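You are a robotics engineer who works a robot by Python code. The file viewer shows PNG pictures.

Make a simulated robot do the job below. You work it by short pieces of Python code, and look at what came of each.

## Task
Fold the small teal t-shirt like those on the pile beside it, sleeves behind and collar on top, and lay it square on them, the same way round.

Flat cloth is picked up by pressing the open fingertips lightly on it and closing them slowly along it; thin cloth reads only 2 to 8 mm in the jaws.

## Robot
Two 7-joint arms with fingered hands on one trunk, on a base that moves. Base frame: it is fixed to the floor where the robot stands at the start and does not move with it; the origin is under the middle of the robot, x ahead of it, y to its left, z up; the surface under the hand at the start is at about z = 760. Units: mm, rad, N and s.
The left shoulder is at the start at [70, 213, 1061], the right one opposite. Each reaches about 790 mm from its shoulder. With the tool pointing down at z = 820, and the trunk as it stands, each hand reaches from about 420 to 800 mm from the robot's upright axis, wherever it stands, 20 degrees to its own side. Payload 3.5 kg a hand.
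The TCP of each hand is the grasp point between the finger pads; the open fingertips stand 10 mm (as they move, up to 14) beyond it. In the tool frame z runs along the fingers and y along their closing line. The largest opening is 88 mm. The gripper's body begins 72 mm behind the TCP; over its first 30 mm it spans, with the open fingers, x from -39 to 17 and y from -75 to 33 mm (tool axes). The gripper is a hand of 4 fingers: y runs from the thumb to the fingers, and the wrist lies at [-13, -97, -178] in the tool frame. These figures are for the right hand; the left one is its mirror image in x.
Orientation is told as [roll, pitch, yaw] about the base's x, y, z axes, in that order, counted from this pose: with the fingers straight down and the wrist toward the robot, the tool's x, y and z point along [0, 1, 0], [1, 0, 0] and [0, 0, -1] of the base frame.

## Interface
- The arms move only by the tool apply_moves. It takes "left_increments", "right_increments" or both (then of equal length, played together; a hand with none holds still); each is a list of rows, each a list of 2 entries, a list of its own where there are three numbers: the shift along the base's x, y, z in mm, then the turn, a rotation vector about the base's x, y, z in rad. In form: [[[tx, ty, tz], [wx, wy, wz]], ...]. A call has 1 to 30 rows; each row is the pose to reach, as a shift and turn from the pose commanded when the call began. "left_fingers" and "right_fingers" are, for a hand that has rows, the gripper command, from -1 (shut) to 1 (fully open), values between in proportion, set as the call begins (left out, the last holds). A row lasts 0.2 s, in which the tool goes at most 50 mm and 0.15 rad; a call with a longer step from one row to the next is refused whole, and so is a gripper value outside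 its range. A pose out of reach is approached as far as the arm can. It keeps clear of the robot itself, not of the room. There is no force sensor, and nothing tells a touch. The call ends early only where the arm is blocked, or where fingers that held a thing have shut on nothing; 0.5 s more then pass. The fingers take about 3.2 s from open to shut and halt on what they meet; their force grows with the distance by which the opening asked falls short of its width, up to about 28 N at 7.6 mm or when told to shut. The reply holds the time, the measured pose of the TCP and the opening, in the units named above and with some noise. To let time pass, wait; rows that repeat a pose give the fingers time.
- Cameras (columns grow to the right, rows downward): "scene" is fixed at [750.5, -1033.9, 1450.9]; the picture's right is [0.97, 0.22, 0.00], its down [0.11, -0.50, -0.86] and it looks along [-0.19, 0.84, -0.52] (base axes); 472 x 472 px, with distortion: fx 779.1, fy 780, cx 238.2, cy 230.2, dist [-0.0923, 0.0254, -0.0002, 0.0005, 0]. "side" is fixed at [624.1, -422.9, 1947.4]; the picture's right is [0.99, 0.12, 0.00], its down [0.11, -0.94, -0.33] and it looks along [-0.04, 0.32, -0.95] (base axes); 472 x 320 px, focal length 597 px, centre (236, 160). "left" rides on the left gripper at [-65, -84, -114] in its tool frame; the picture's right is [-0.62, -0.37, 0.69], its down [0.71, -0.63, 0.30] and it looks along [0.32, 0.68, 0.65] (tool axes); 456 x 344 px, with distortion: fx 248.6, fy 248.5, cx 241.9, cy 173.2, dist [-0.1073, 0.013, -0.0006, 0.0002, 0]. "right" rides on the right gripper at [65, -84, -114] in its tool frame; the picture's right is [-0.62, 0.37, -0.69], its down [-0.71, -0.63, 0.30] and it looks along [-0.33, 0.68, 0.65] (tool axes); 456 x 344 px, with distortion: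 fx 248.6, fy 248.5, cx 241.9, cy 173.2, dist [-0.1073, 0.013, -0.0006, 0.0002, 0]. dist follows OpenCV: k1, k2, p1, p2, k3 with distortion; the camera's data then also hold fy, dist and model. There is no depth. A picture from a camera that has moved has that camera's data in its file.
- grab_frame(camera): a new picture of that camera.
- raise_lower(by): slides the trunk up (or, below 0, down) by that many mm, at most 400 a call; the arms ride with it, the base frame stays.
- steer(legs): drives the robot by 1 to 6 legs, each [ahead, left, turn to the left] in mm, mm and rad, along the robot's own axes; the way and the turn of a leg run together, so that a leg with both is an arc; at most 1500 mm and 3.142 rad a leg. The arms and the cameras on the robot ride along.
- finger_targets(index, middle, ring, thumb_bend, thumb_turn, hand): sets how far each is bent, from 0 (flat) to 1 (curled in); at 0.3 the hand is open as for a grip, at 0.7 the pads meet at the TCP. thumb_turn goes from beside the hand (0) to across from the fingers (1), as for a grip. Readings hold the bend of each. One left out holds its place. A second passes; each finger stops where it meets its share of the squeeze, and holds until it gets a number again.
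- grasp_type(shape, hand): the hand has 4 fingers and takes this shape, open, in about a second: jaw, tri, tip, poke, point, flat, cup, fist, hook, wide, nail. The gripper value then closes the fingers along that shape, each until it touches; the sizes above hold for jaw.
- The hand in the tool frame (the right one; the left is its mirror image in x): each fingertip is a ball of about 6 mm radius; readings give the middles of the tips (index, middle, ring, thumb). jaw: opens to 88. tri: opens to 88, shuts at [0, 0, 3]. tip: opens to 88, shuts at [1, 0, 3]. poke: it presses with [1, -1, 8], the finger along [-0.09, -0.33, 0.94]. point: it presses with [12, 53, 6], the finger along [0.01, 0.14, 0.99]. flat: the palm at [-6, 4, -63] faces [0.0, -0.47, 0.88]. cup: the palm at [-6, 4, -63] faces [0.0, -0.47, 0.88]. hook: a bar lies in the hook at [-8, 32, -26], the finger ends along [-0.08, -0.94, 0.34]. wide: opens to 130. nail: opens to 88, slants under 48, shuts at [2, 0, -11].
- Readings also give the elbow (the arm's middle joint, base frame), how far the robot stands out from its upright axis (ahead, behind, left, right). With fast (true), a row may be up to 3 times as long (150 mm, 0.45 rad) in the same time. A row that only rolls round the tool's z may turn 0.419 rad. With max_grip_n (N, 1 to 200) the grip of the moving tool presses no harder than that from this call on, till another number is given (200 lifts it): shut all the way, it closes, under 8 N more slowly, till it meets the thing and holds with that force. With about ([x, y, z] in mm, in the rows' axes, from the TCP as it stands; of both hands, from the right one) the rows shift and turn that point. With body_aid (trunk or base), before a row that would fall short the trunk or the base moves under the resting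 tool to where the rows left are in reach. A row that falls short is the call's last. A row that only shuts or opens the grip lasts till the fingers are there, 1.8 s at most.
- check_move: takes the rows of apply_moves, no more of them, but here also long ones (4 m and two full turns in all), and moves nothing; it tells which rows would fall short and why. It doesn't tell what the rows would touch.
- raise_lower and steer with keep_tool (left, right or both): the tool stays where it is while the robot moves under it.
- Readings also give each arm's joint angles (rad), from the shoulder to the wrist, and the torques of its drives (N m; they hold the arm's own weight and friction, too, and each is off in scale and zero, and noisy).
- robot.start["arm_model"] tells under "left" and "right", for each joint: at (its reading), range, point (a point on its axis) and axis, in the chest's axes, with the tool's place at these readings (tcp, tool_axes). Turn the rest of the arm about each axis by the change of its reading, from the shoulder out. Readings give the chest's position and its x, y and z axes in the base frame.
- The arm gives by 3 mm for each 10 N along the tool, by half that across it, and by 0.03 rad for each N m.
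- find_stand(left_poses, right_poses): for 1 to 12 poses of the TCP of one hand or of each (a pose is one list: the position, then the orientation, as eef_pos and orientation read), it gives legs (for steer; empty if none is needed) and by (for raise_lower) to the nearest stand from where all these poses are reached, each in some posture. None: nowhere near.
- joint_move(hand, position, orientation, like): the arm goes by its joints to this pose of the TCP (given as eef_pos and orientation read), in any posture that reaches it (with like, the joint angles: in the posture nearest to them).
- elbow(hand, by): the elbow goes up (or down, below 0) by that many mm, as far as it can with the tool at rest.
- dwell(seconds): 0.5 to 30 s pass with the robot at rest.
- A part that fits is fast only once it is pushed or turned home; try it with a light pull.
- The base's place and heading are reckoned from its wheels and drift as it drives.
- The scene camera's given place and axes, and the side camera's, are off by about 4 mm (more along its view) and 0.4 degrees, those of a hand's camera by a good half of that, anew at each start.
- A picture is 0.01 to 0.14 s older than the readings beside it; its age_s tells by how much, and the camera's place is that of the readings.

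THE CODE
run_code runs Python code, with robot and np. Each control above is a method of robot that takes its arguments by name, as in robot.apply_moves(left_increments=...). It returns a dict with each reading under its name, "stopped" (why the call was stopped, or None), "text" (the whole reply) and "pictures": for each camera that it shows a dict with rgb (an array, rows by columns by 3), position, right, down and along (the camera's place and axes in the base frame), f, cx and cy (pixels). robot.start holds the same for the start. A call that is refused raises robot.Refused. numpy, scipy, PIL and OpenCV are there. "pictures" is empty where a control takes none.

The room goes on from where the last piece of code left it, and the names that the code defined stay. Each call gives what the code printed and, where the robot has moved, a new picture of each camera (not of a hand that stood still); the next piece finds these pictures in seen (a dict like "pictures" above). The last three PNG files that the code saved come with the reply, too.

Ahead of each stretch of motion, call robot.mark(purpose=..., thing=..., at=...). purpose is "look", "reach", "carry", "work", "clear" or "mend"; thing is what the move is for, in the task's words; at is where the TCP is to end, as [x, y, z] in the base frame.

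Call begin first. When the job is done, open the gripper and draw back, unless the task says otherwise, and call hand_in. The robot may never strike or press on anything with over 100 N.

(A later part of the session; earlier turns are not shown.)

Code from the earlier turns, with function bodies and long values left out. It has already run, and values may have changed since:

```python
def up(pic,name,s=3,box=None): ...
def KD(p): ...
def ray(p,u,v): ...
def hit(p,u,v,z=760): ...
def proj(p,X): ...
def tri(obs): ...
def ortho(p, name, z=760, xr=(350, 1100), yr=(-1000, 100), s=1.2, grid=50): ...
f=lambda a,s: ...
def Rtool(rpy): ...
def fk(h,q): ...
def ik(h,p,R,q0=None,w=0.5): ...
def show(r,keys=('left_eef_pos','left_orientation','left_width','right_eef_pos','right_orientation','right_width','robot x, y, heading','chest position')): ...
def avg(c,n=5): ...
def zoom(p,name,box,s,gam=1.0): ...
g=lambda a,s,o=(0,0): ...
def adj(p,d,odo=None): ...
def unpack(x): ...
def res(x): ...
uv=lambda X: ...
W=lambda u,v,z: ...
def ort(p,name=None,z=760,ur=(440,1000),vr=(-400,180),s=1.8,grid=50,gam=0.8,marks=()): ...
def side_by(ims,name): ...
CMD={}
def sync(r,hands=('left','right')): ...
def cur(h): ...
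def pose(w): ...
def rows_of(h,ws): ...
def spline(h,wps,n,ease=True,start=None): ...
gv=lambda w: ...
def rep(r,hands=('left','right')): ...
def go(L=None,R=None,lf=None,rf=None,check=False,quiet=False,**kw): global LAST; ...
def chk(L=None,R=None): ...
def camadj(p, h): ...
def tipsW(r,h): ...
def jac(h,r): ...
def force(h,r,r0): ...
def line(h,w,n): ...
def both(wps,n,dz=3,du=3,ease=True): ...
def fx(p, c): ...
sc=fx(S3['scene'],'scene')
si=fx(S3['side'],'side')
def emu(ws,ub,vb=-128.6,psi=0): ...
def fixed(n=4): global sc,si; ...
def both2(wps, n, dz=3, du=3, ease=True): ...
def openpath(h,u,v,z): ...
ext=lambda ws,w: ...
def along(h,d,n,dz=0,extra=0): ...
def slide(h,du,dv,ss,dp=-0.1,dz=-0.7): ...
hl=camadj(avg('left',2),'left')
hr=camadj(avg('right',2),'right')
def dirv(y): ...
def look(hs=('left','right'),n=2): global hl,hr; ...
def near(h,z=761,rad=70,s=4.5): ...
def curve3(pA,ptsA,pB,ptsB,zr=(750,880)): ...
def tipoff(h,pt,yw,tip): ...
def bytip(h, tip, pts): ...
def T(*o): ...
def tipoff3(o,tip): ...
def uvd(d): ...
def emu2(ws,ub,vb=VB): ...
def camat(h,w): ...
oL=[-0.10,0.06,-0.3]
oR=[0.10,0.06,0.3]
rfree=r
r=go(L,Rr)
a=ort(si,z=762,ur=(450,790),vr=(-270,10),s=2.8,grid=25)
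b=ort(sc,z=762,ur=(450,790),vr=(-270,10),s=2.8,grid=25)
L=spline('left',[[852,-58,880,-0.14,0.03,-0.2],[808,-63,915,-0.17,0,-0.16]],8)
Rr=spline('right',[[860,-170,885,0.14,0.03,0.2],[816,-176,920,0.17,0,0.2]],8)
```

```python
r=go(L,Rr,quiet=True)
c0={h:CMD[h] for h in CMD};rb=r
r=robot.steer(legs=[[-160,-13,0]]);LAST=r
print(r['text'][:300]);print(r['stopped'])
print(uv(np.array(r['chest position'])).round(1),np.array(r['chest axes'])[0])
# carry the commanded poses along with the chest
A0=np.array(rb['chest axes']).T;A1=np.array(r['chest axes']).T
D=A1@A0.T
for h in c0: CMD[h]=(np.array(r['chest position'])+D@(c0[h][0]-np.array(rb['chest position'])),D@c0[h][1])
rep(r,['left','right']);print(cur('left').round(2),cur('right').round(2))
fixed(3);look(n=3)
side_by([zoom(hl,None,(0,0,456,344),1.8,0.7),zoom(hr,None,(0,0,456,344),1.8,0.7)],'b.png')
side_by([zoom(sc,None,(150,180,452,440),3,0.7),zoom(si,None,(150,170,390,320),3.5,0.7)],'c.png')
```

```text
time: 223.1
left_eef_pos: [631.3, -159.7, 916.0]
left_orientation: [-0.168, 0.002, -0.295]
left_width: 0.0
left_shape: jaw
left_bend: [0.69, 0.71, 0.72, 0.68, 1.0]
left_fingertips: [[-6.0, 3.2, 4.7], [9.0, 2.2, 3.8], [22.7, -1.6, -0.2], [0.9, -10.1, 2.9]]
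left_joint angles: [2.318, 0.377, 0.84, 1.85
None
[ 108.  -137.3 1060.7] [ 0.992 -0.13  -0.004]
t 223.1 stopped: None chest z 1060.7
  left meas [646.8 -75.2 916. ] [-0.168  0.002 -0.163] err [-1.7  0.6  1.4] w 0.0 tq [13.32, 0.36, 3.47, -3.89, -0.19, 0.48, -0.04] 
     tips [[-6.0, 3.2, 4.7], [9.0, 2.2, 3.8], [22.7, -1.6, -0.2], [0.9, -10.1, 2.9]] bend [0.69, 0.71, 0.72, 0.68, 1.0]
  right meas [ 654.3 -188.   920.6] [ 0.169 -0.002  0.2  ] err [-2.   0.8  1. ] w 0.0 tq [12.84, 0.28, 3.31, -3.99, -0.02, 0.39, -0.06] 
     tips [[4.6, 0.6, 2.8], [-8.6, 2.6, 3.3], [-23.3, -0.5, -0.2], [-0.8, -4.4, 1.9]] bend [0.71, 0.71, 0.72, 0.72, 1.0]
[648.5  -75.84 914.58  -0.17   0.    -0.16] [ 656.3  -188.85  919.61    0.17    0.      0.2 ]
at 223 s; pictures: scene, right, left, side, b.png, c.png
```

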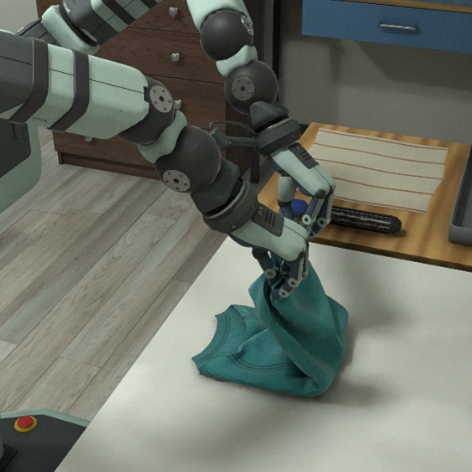

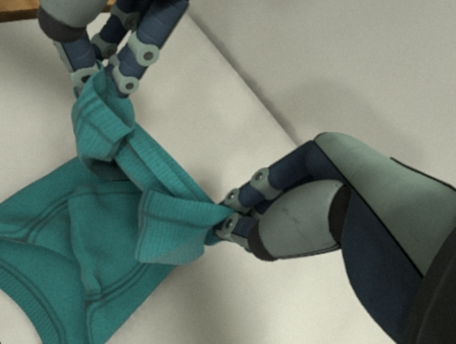

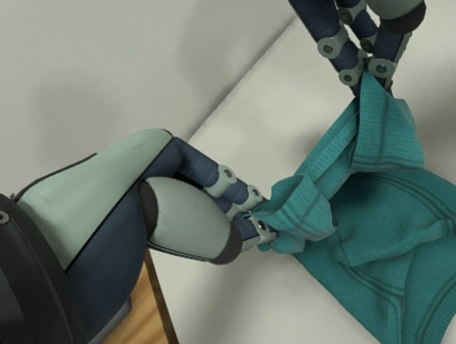

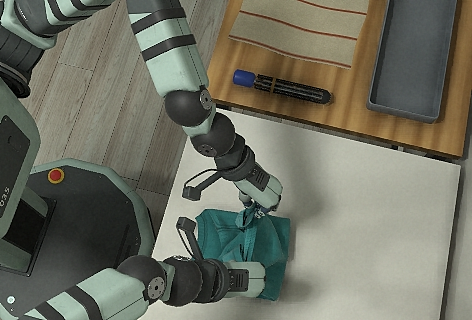

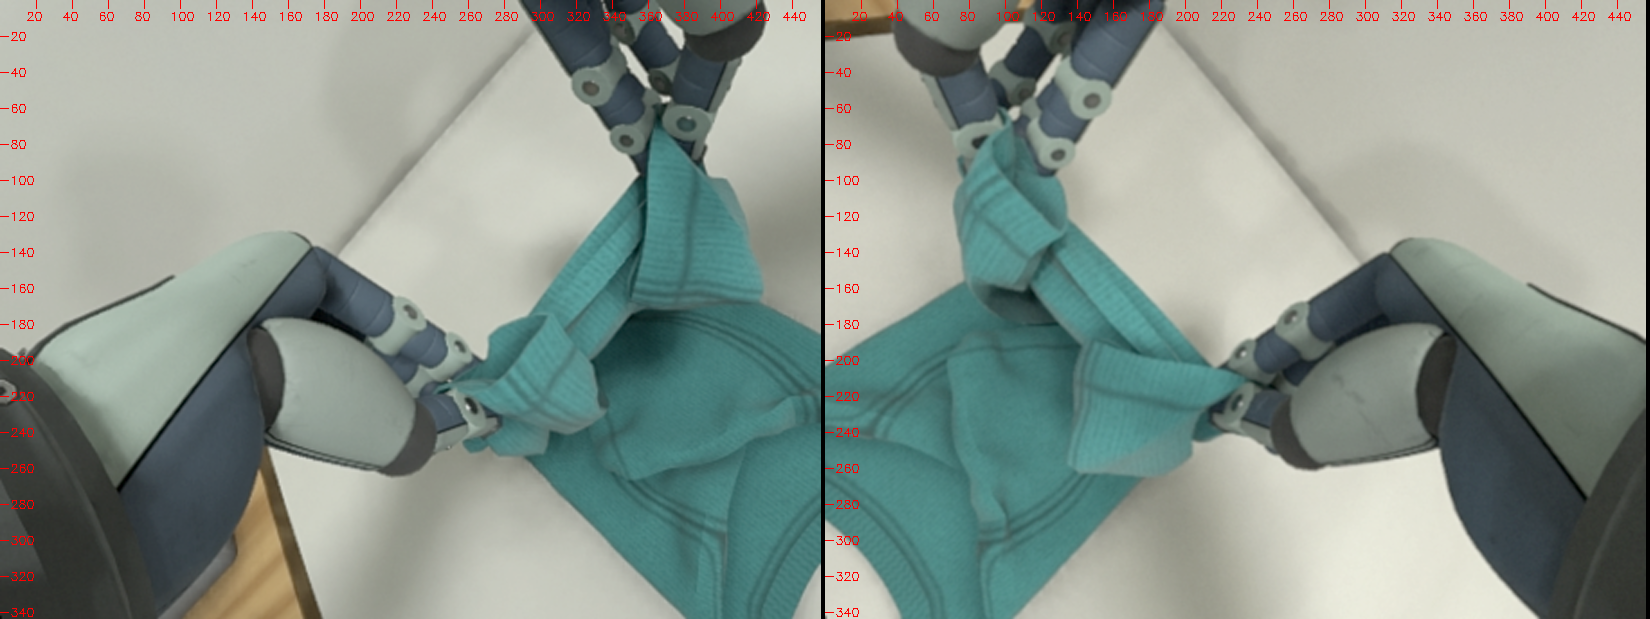

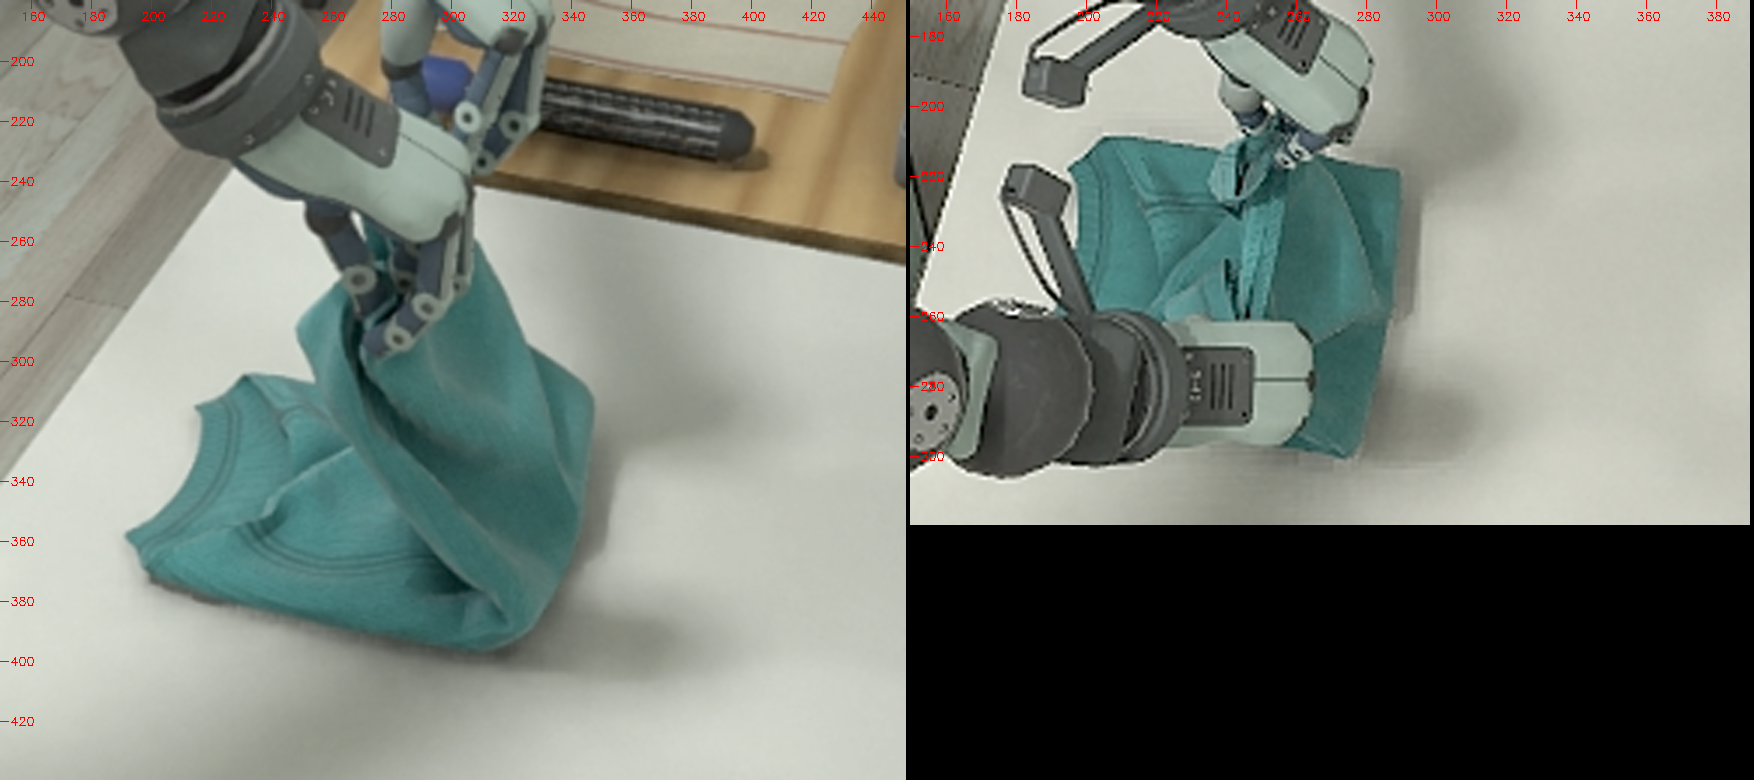

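```python
robot.mark(purpose="work",thing="hem of the teal t-shirt (fold in half)",at=W(560,-82,782).tolist())
L=spline('left',[[612,-83,880,-0.2,-0.15,-0.08],[585,-87,838,-0.22,-0.3,-0.03]],9)
Rr=spline('right',[[621,-190,885,0.2,-0.15,0.2],[594,-190,842,0.22,-0.3,0.19]],9)
print(chk(L,Rr),[round(np.linalg.norm(camat('left',a)-camat('right',b))) for a,b in zip(L,Rr)])
r=go(L,Rr)
fixed(3);look(n=3)
side_by([zoom(hl,None,(0,0,456,344),1.8,0.7),zoom(hr,None,(0,0,456,344),1.8,0.7)],'b.png')
side_by([zoom(sc,None,(150,220,392,440),3.6,0.7),zoom(si,None,(150,170,330,320),4.5,0.7)],'c.png')
```

```text
every row is in reach [56, 55, 55, 55, 54, 54, 53, 53, 53]
t 226.0 stopped: None chest z 1060.7
  left meas [582.4 -86.7 839.9] [-0.216 -0.3   -0.034] err [-2.6  0.3  1.9] w 0.0 tq [12.47, 1.11, 3.09, -2.08, -0.17, 0.65, -0.02] 
     tips [[-6.0, 3.2, 4.7], [9.0, 2.2, 3.8], [22.7, -1.6, -0.2], [0.9, -10.1, 2.9]] bend [0.69, 0.71, 0.72, 0.68, 1.0]
  right meas [ 591.6 -189.3  843. ] [ 0.22  -0.304  0.189] err [-2.4  0.7  1. ] w 0.0 tq [11.32, -0.82, 3.95, -1.72, -0.57, 0.49, -0.02] 
     tips [[4.6, 0.6, 2.8], [-8.8, 1.8, 4.1], [-23.3, -0.5, -0.2], [-0.8, -4.4, 1.9]] bend [0.71, 0.71, 0.72, 0.72, 1.0]
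at 226 s; pictures: scene, right, left, side, b.png, c.png
```

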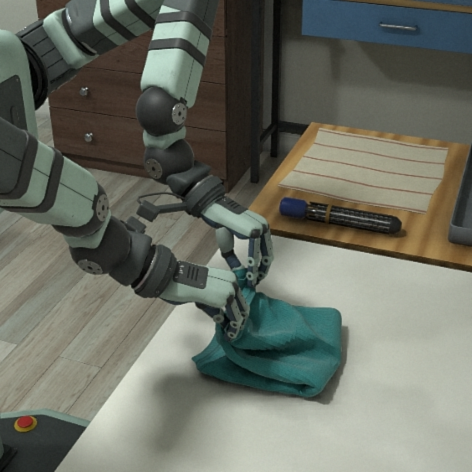

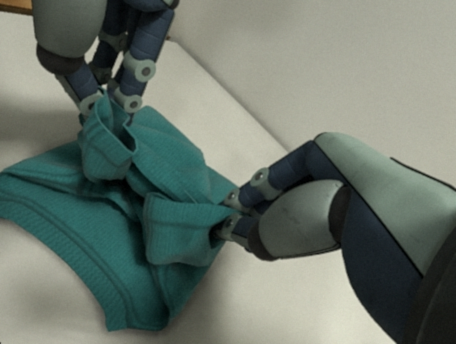

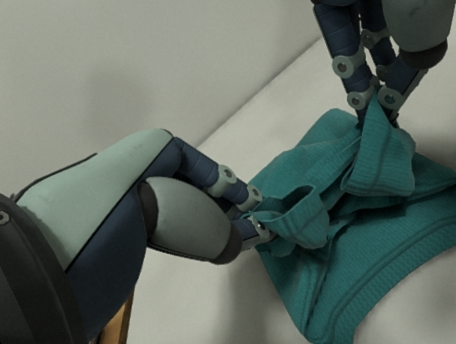

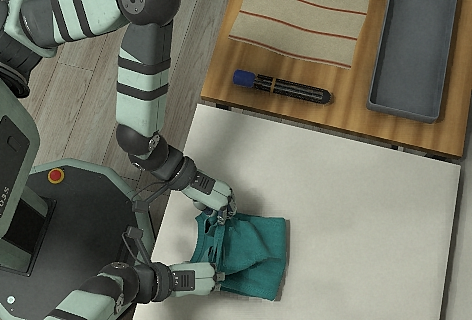

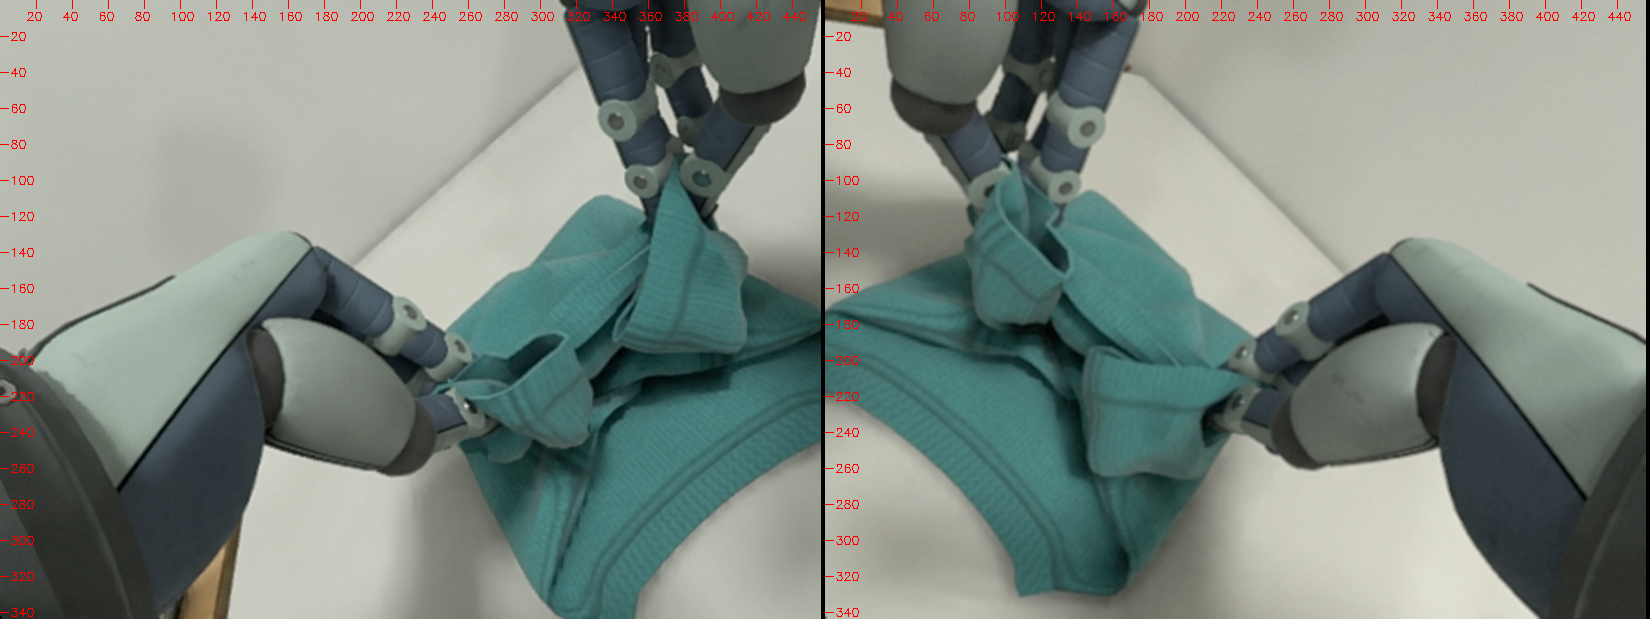

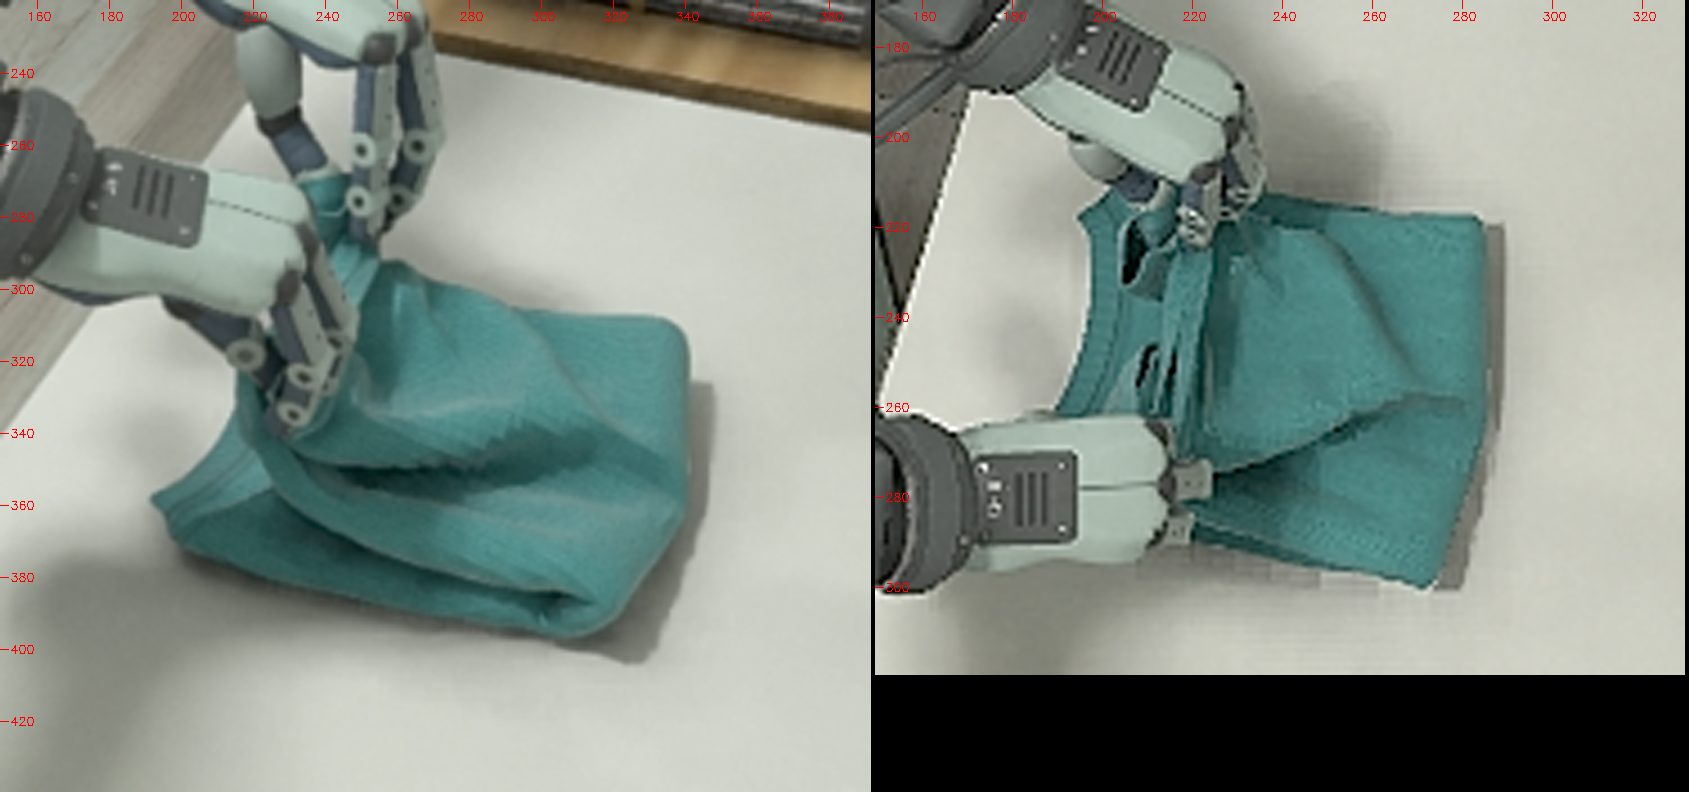

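```python
a=ort(si,z=778,ur=(470,790),vr=(-270,10),s=2.8,grid=25)
b=ort(sc,z=778,ur=(470,790),vr=(-270,10),s=2.8,grid=25)
side_by([a,b],'a.png')
T((si,284.5,218),(sc,340,312))
T((si,273,299),(sc,315,390))
T((hl,327,200),(hr,122,153))
T((hl,348,191),(hr,146,192))
```

```text
[704.6 -44.9 783.5] [[-0.0, -0.0], [-0.0, -0.0]]
[ 715.7 -204.9  777.4] [[-1.5, 0.1], [2.2, -0.1]]
[ 553.4 -125.9  848.9] [[-4.9, -6.1], [-6.2, 4.8]]
[ 576.1 -140.4  819.6] [[-3.3, -3.7], [-3.7, 3.3]]
at 226 s; pictures: a.png
```

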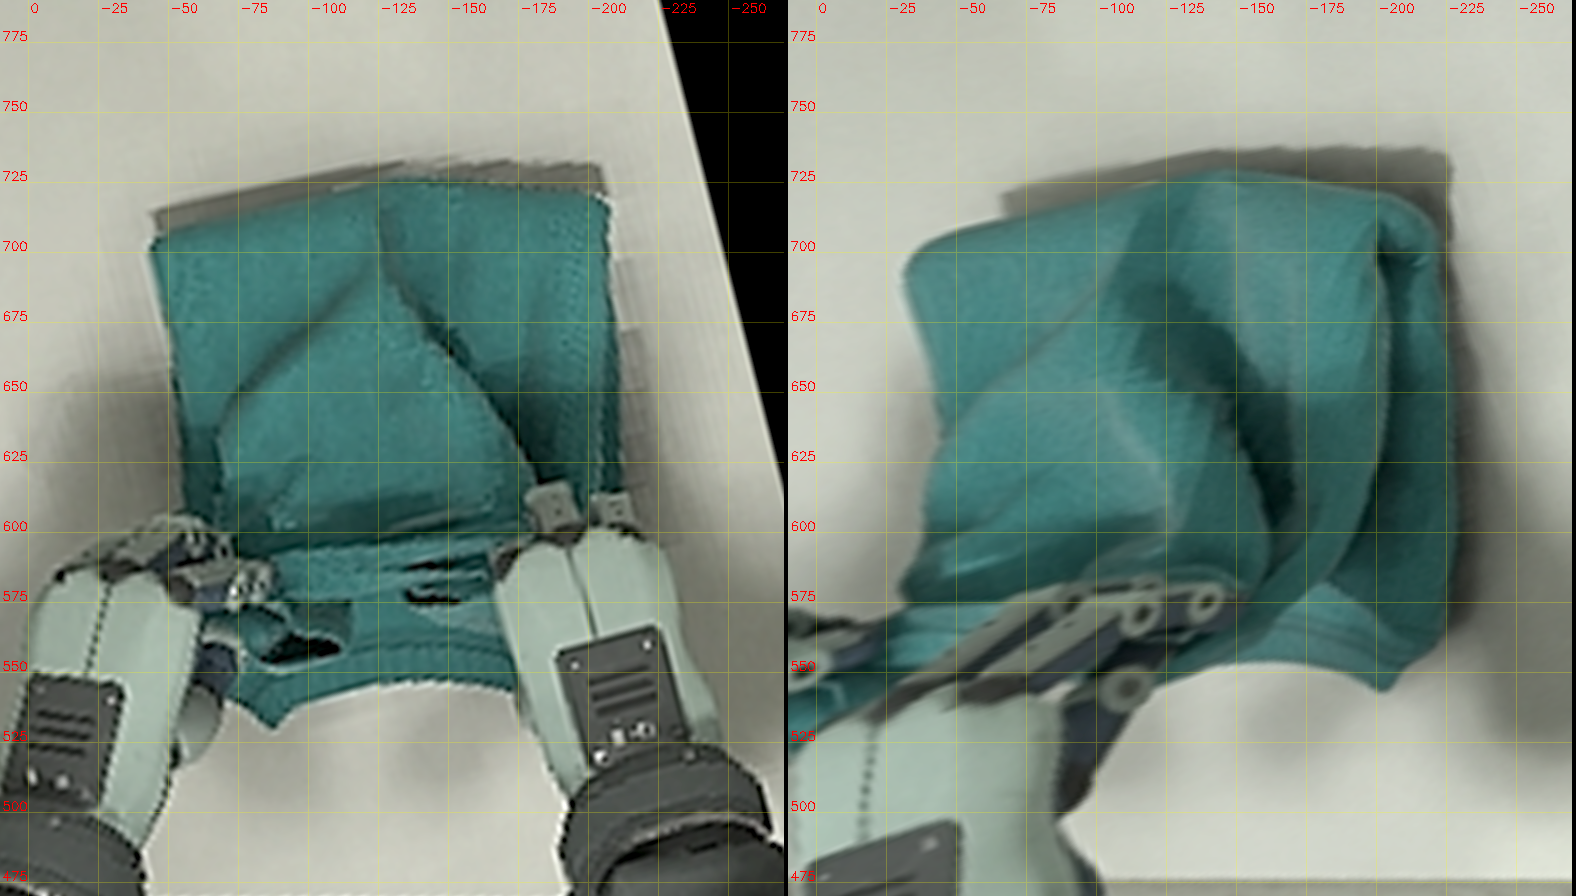

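```python
L=spline('left',[[574,-84,808,-0.2,-0.45,-0.03],[566,-81,784,-0.18,-0.55,-0.02]],9)
Rr=spline('right',[[584,-192,812,0.2,-0.45,0.19],[576,-194,788,0.18,-0.55,0.18]],9)
print(chk(L,Rr),[round(np.linalg.norm(camat('left',a)-camat('right',b))) for a,b in zip(L,Rr)])
r0=LAST
r=go(L,Rr)
fixed(3);look(n=3)
side_by([zoom(hl,None,(0,0,456,344),1.8,0.7),zoom(hr,None,(0,0,456,344),1.8,0.7)],'b.png')
side_by([zoom(sc,None,(150,220,392,440),3.6,0.7),ort(si,z=778,ur=(470,760),vr=(-270,10),s=2.8,grid=25)],'c.png')
```

```text
every row is in reach [53, 54, 54, 55, 55, 56, 55, 55, 54]
t 230.8 stopped: None chest z 1060.9
  left meas [563.6 -79.6 785.4] [-0.176 -0.548 -0.018] err [-2.4  1.4  1.4] w 0.0 tq [11.78, 1.2, 3.84, 0.87, -0.18, 0.64, -0.02] 
     tips [[-6.0, 3.2, 4.7], [8.7, 1.5, 2.6], [22.7, -1.6, -0.2], [-0.2, -8.1, 2.2]] bend [0.69, 0.71, 0.72, 0.69, 1.0]
  right meas [ 575.  -191.   789.4] [ 0.178 -0.553  0.183] err [-1.   3.   1.4] w 0.0 tq [11.31, 1.36, -0.95, 0.06, -0.58, 0.39, -0.05] 
     tips [[4.6, 0.6, 2.8], [-9.6, 2.9, 3.5], [-23.3, -0.5, -0.2], [-0.8, -4.4, 1.9]] bend [0.71, 0.71, 0.72, 0.72, 1.0]
at 231 s; pictures: scene, right, left, side, b.png, c.png
```

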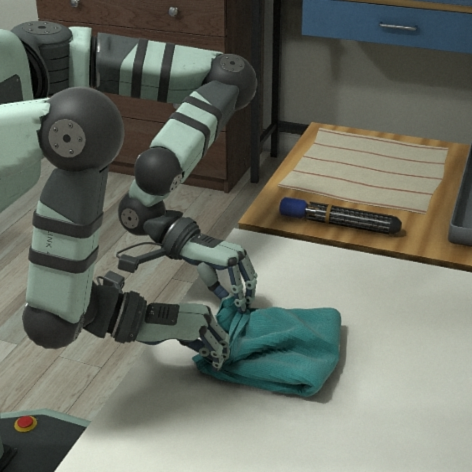

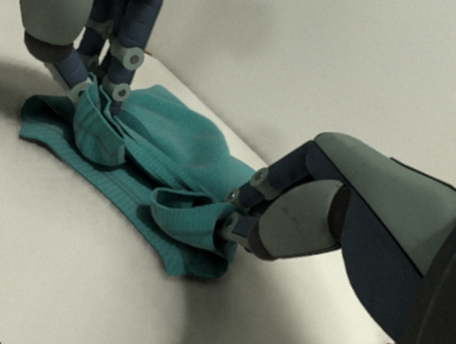

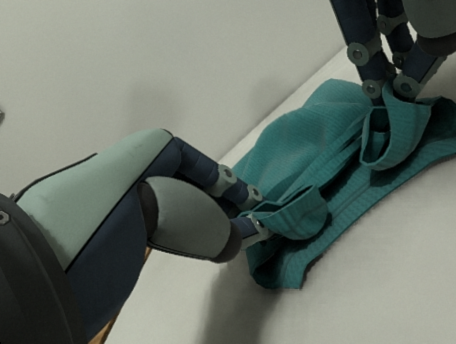

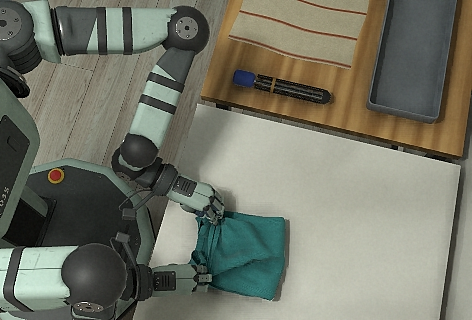

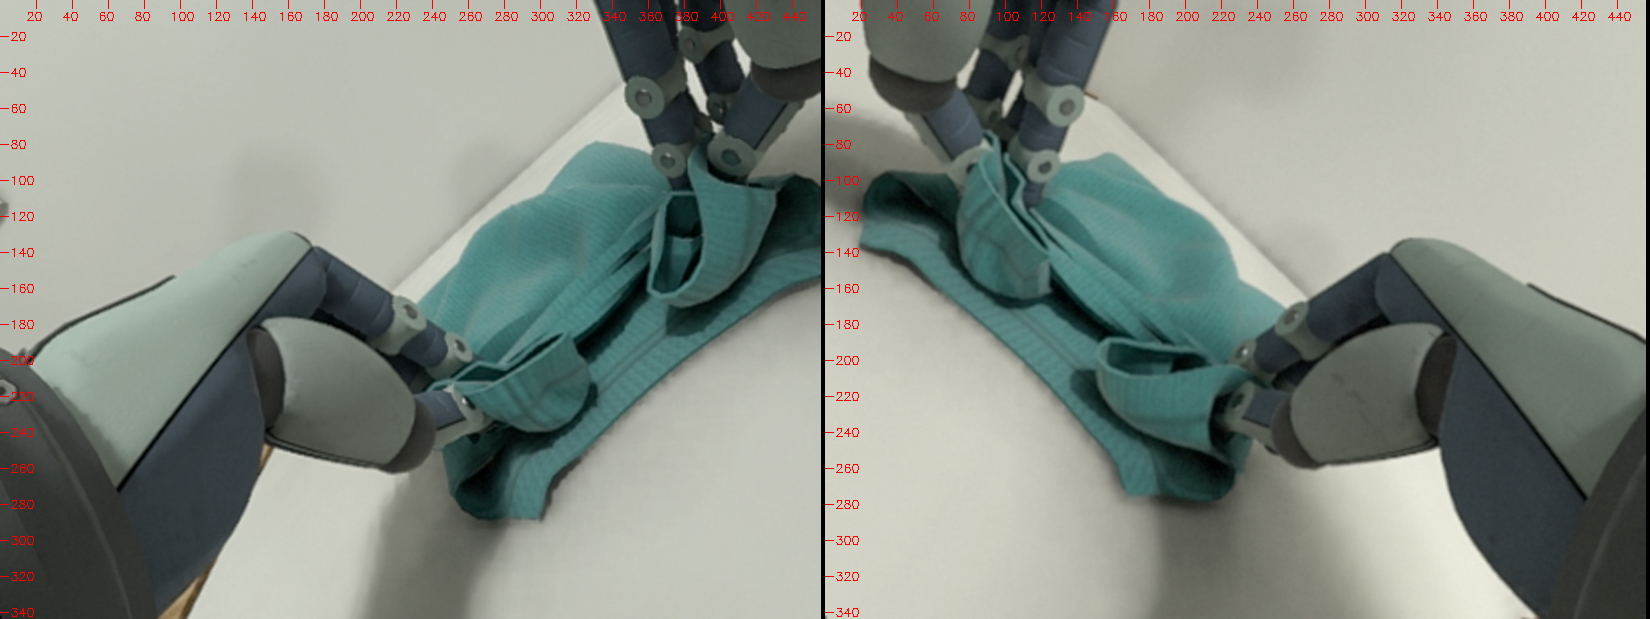

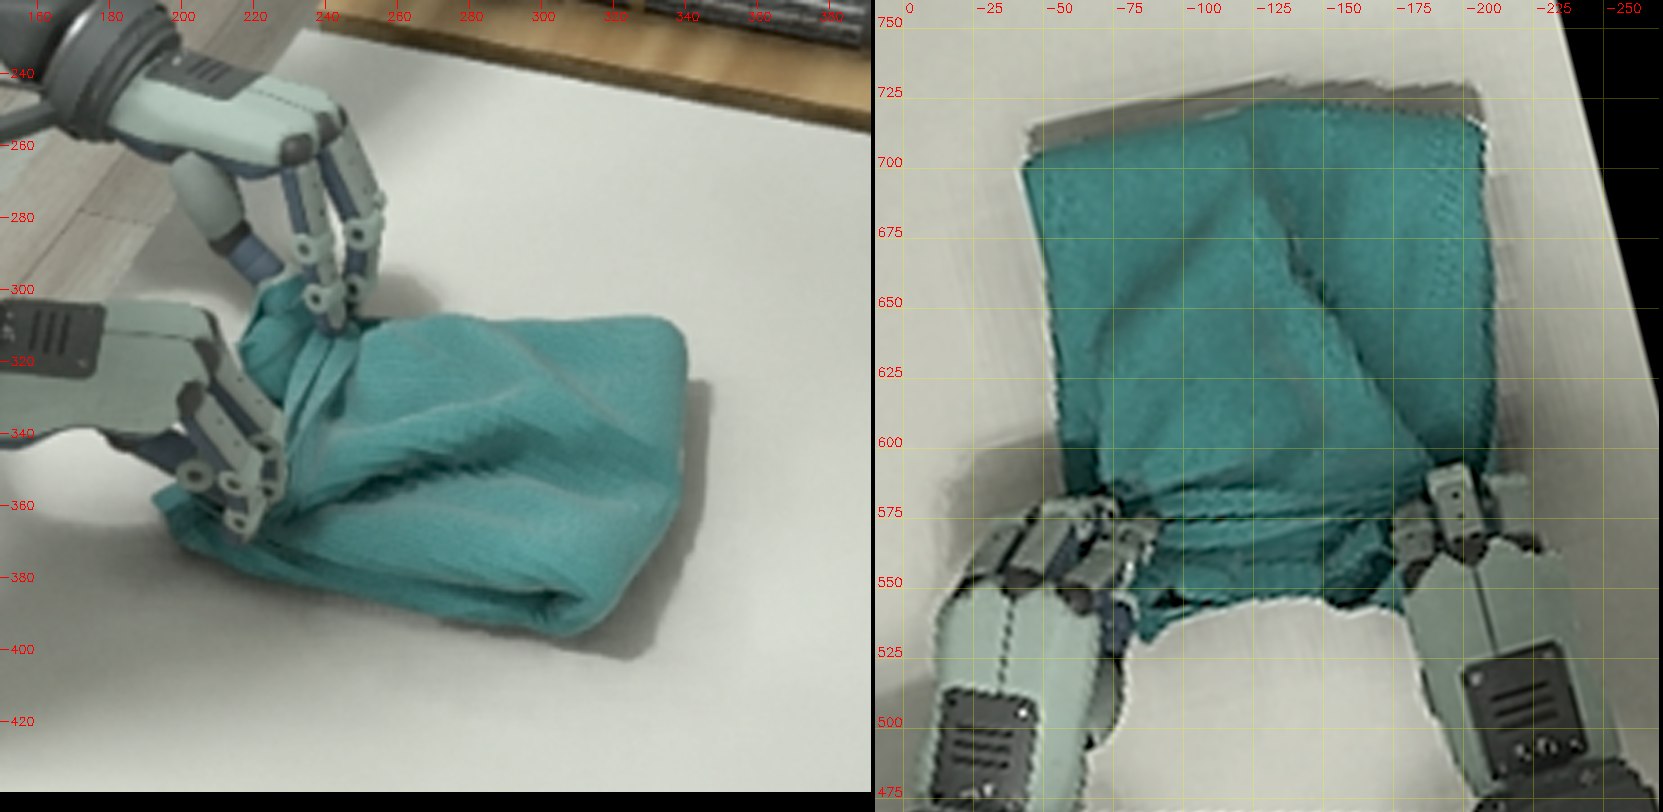

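```python
print(uv(np.array(LAST['left_elbow'])).round(),uv(np.array(LAST['right_elbow'])).round()) if 'left_elbow' in LAST else print([k for k in LAST])
robot.mark(purpose="clear",thing="hem of the teal t-shirt",at=W(553,-81,801).tolist())
L=line('left',[553,-81,801,-0.18,-0.5,-0.02],10)
Rr=line('right',[563,-194,805,0.18,-0.5,0.18],10)
print(chk(L,Rr))
r=go(L,Rr,lf=gv(48),rf=gv(48))
fixed(3);look(n=3)
side_by([zoom(hl,None,(0,0,456,344),1.8,0.7),zoom(hr,None,(0,0,456,344),1.8,0.7)],'b.png')
side_by([zoom(sc,None,(150,220,392,440),3.6,0.7),ort(si,z=778,ur=(470,760),vr=(-270,10),s=2.8,grid=25)],'c.png')
print(tipsW(r,'left').round(1),tipsW(r,'right').round(1))
```

```text
[ 444.  188. 1014.] [ 454. -275. 1124.]
every row is in reach
t 233.9 stopped: None chest z 1060.0
  left meas [550.3 -80.5 802. ] [-0.176 -0.502 -0.018] err [-2.7  0.5  1. ] w 47.3 tq [10.86, 0.27, 4.8, 1.37, -0.63, 0.7, -0.03] 
     tips [[-4.8, 30.4, 2.7], [9.0, 29.9, 3.2], [23.7, 30.6, 0.0], [-0.3, -30.8, 2.4]] bend [0.48, 0.48, 0.48, 0.5, 1.0]
  right meas [ 561.3 -190.9  807. ] [ 0.178 -0.506  0.179] err [-1.7  3.1  2. ] w 47.0 tq [12.09, 0.19, 0.94, -0.05, -0.91, 0.23, 0.01] 
     tips [[4.8, 30.3, 3.0], [-9.4, 29.9, 2.5], [-23.1, 31.1, 0.5], [0.1, -30.9, 2.3]] bend [0.48, 0.48, 0.48, 0.49, 1.0]
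[[577.7 -86.2 815. ]
 [578.9 -72.7 812.2]
 [579.5 -57.7 813.1]
 [524.4 -80.7 785.2]] [[ 587.5 -180.8  819.8]
 [ 590.6 -194.5  817.9]
 [ 594.3 -207.9  818.1]
 [ 535.7 -195.   790.1]]
at 234 s; pictures: scene, right, left, side, b.png, c.png
```

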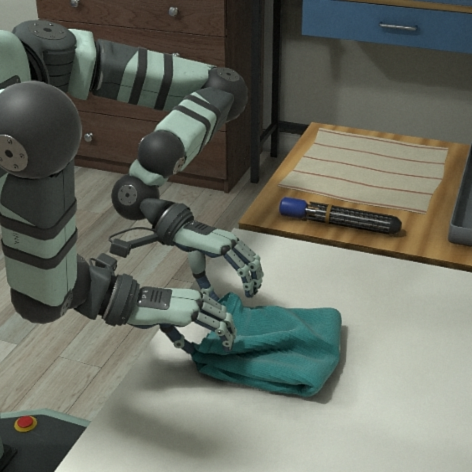

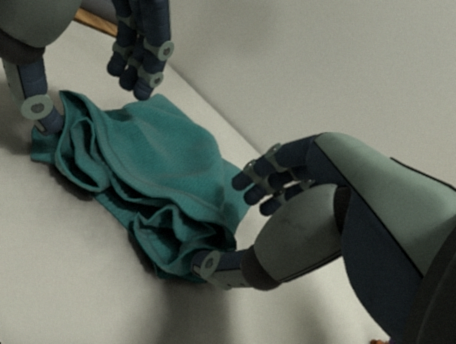

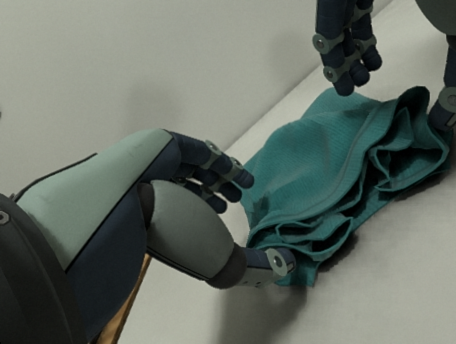

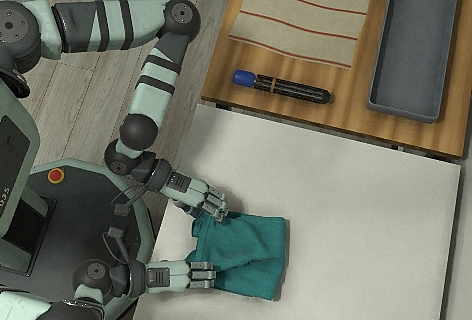

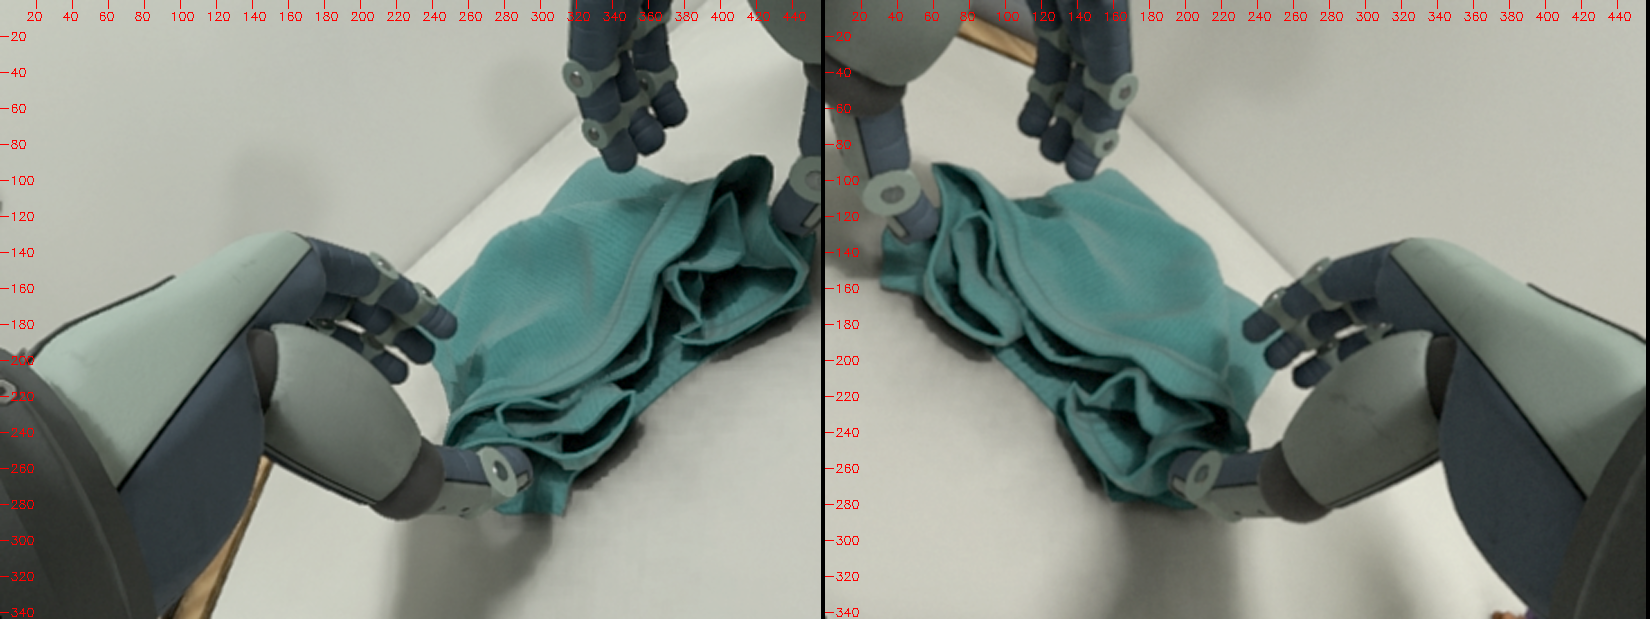

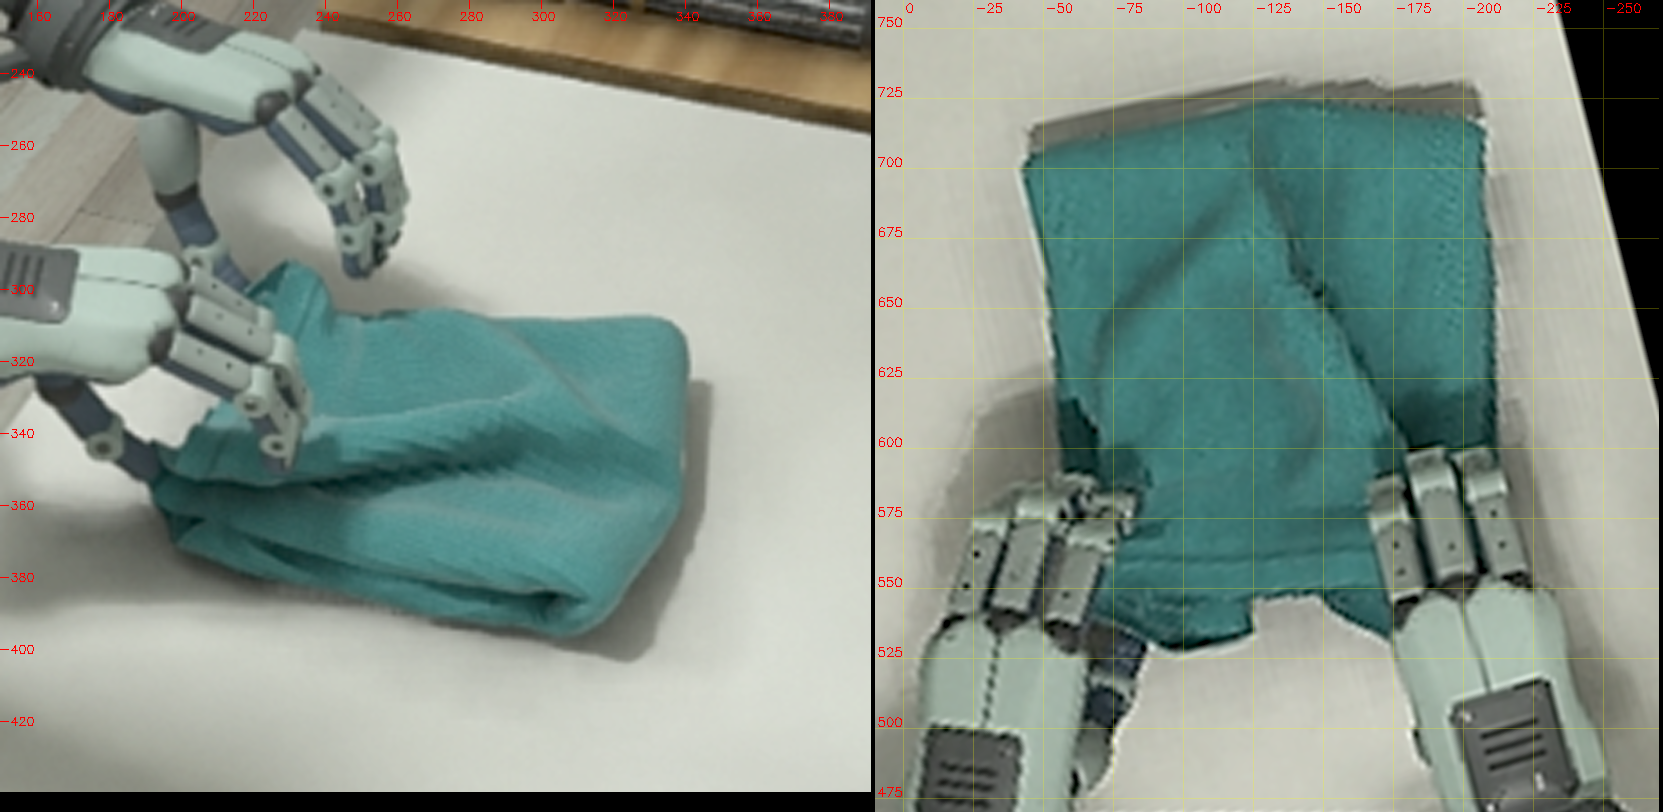

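```python
print(np.round(LAST['left_joint angles'],2),np.round(LAST['right_joint angles'],2))
am=robot.start['arm_model']
print([np.round(j['range'],2).tolist() for j in am['right']['joints']] if 'joints' in am['right'] else am['right'].keys())
look(n=6)
zoom(hl,'a.png',(226,60,456,300),5,0.6)
zoom(hr,'b.png',(20,60,260,300),5,0.6)
```

```text
[ 1.25  0.62  1.49  2.34  0.97  1.53 -0.43] [ 2.    0.04  0.12  2.32 -1.02  1.3  -1.08]
dict_keys(['at', 'range', 'point', 'axis', 'slides', 'tcp', 'tool_axes'])
at 234 s; pictures: a.png, b.png
```

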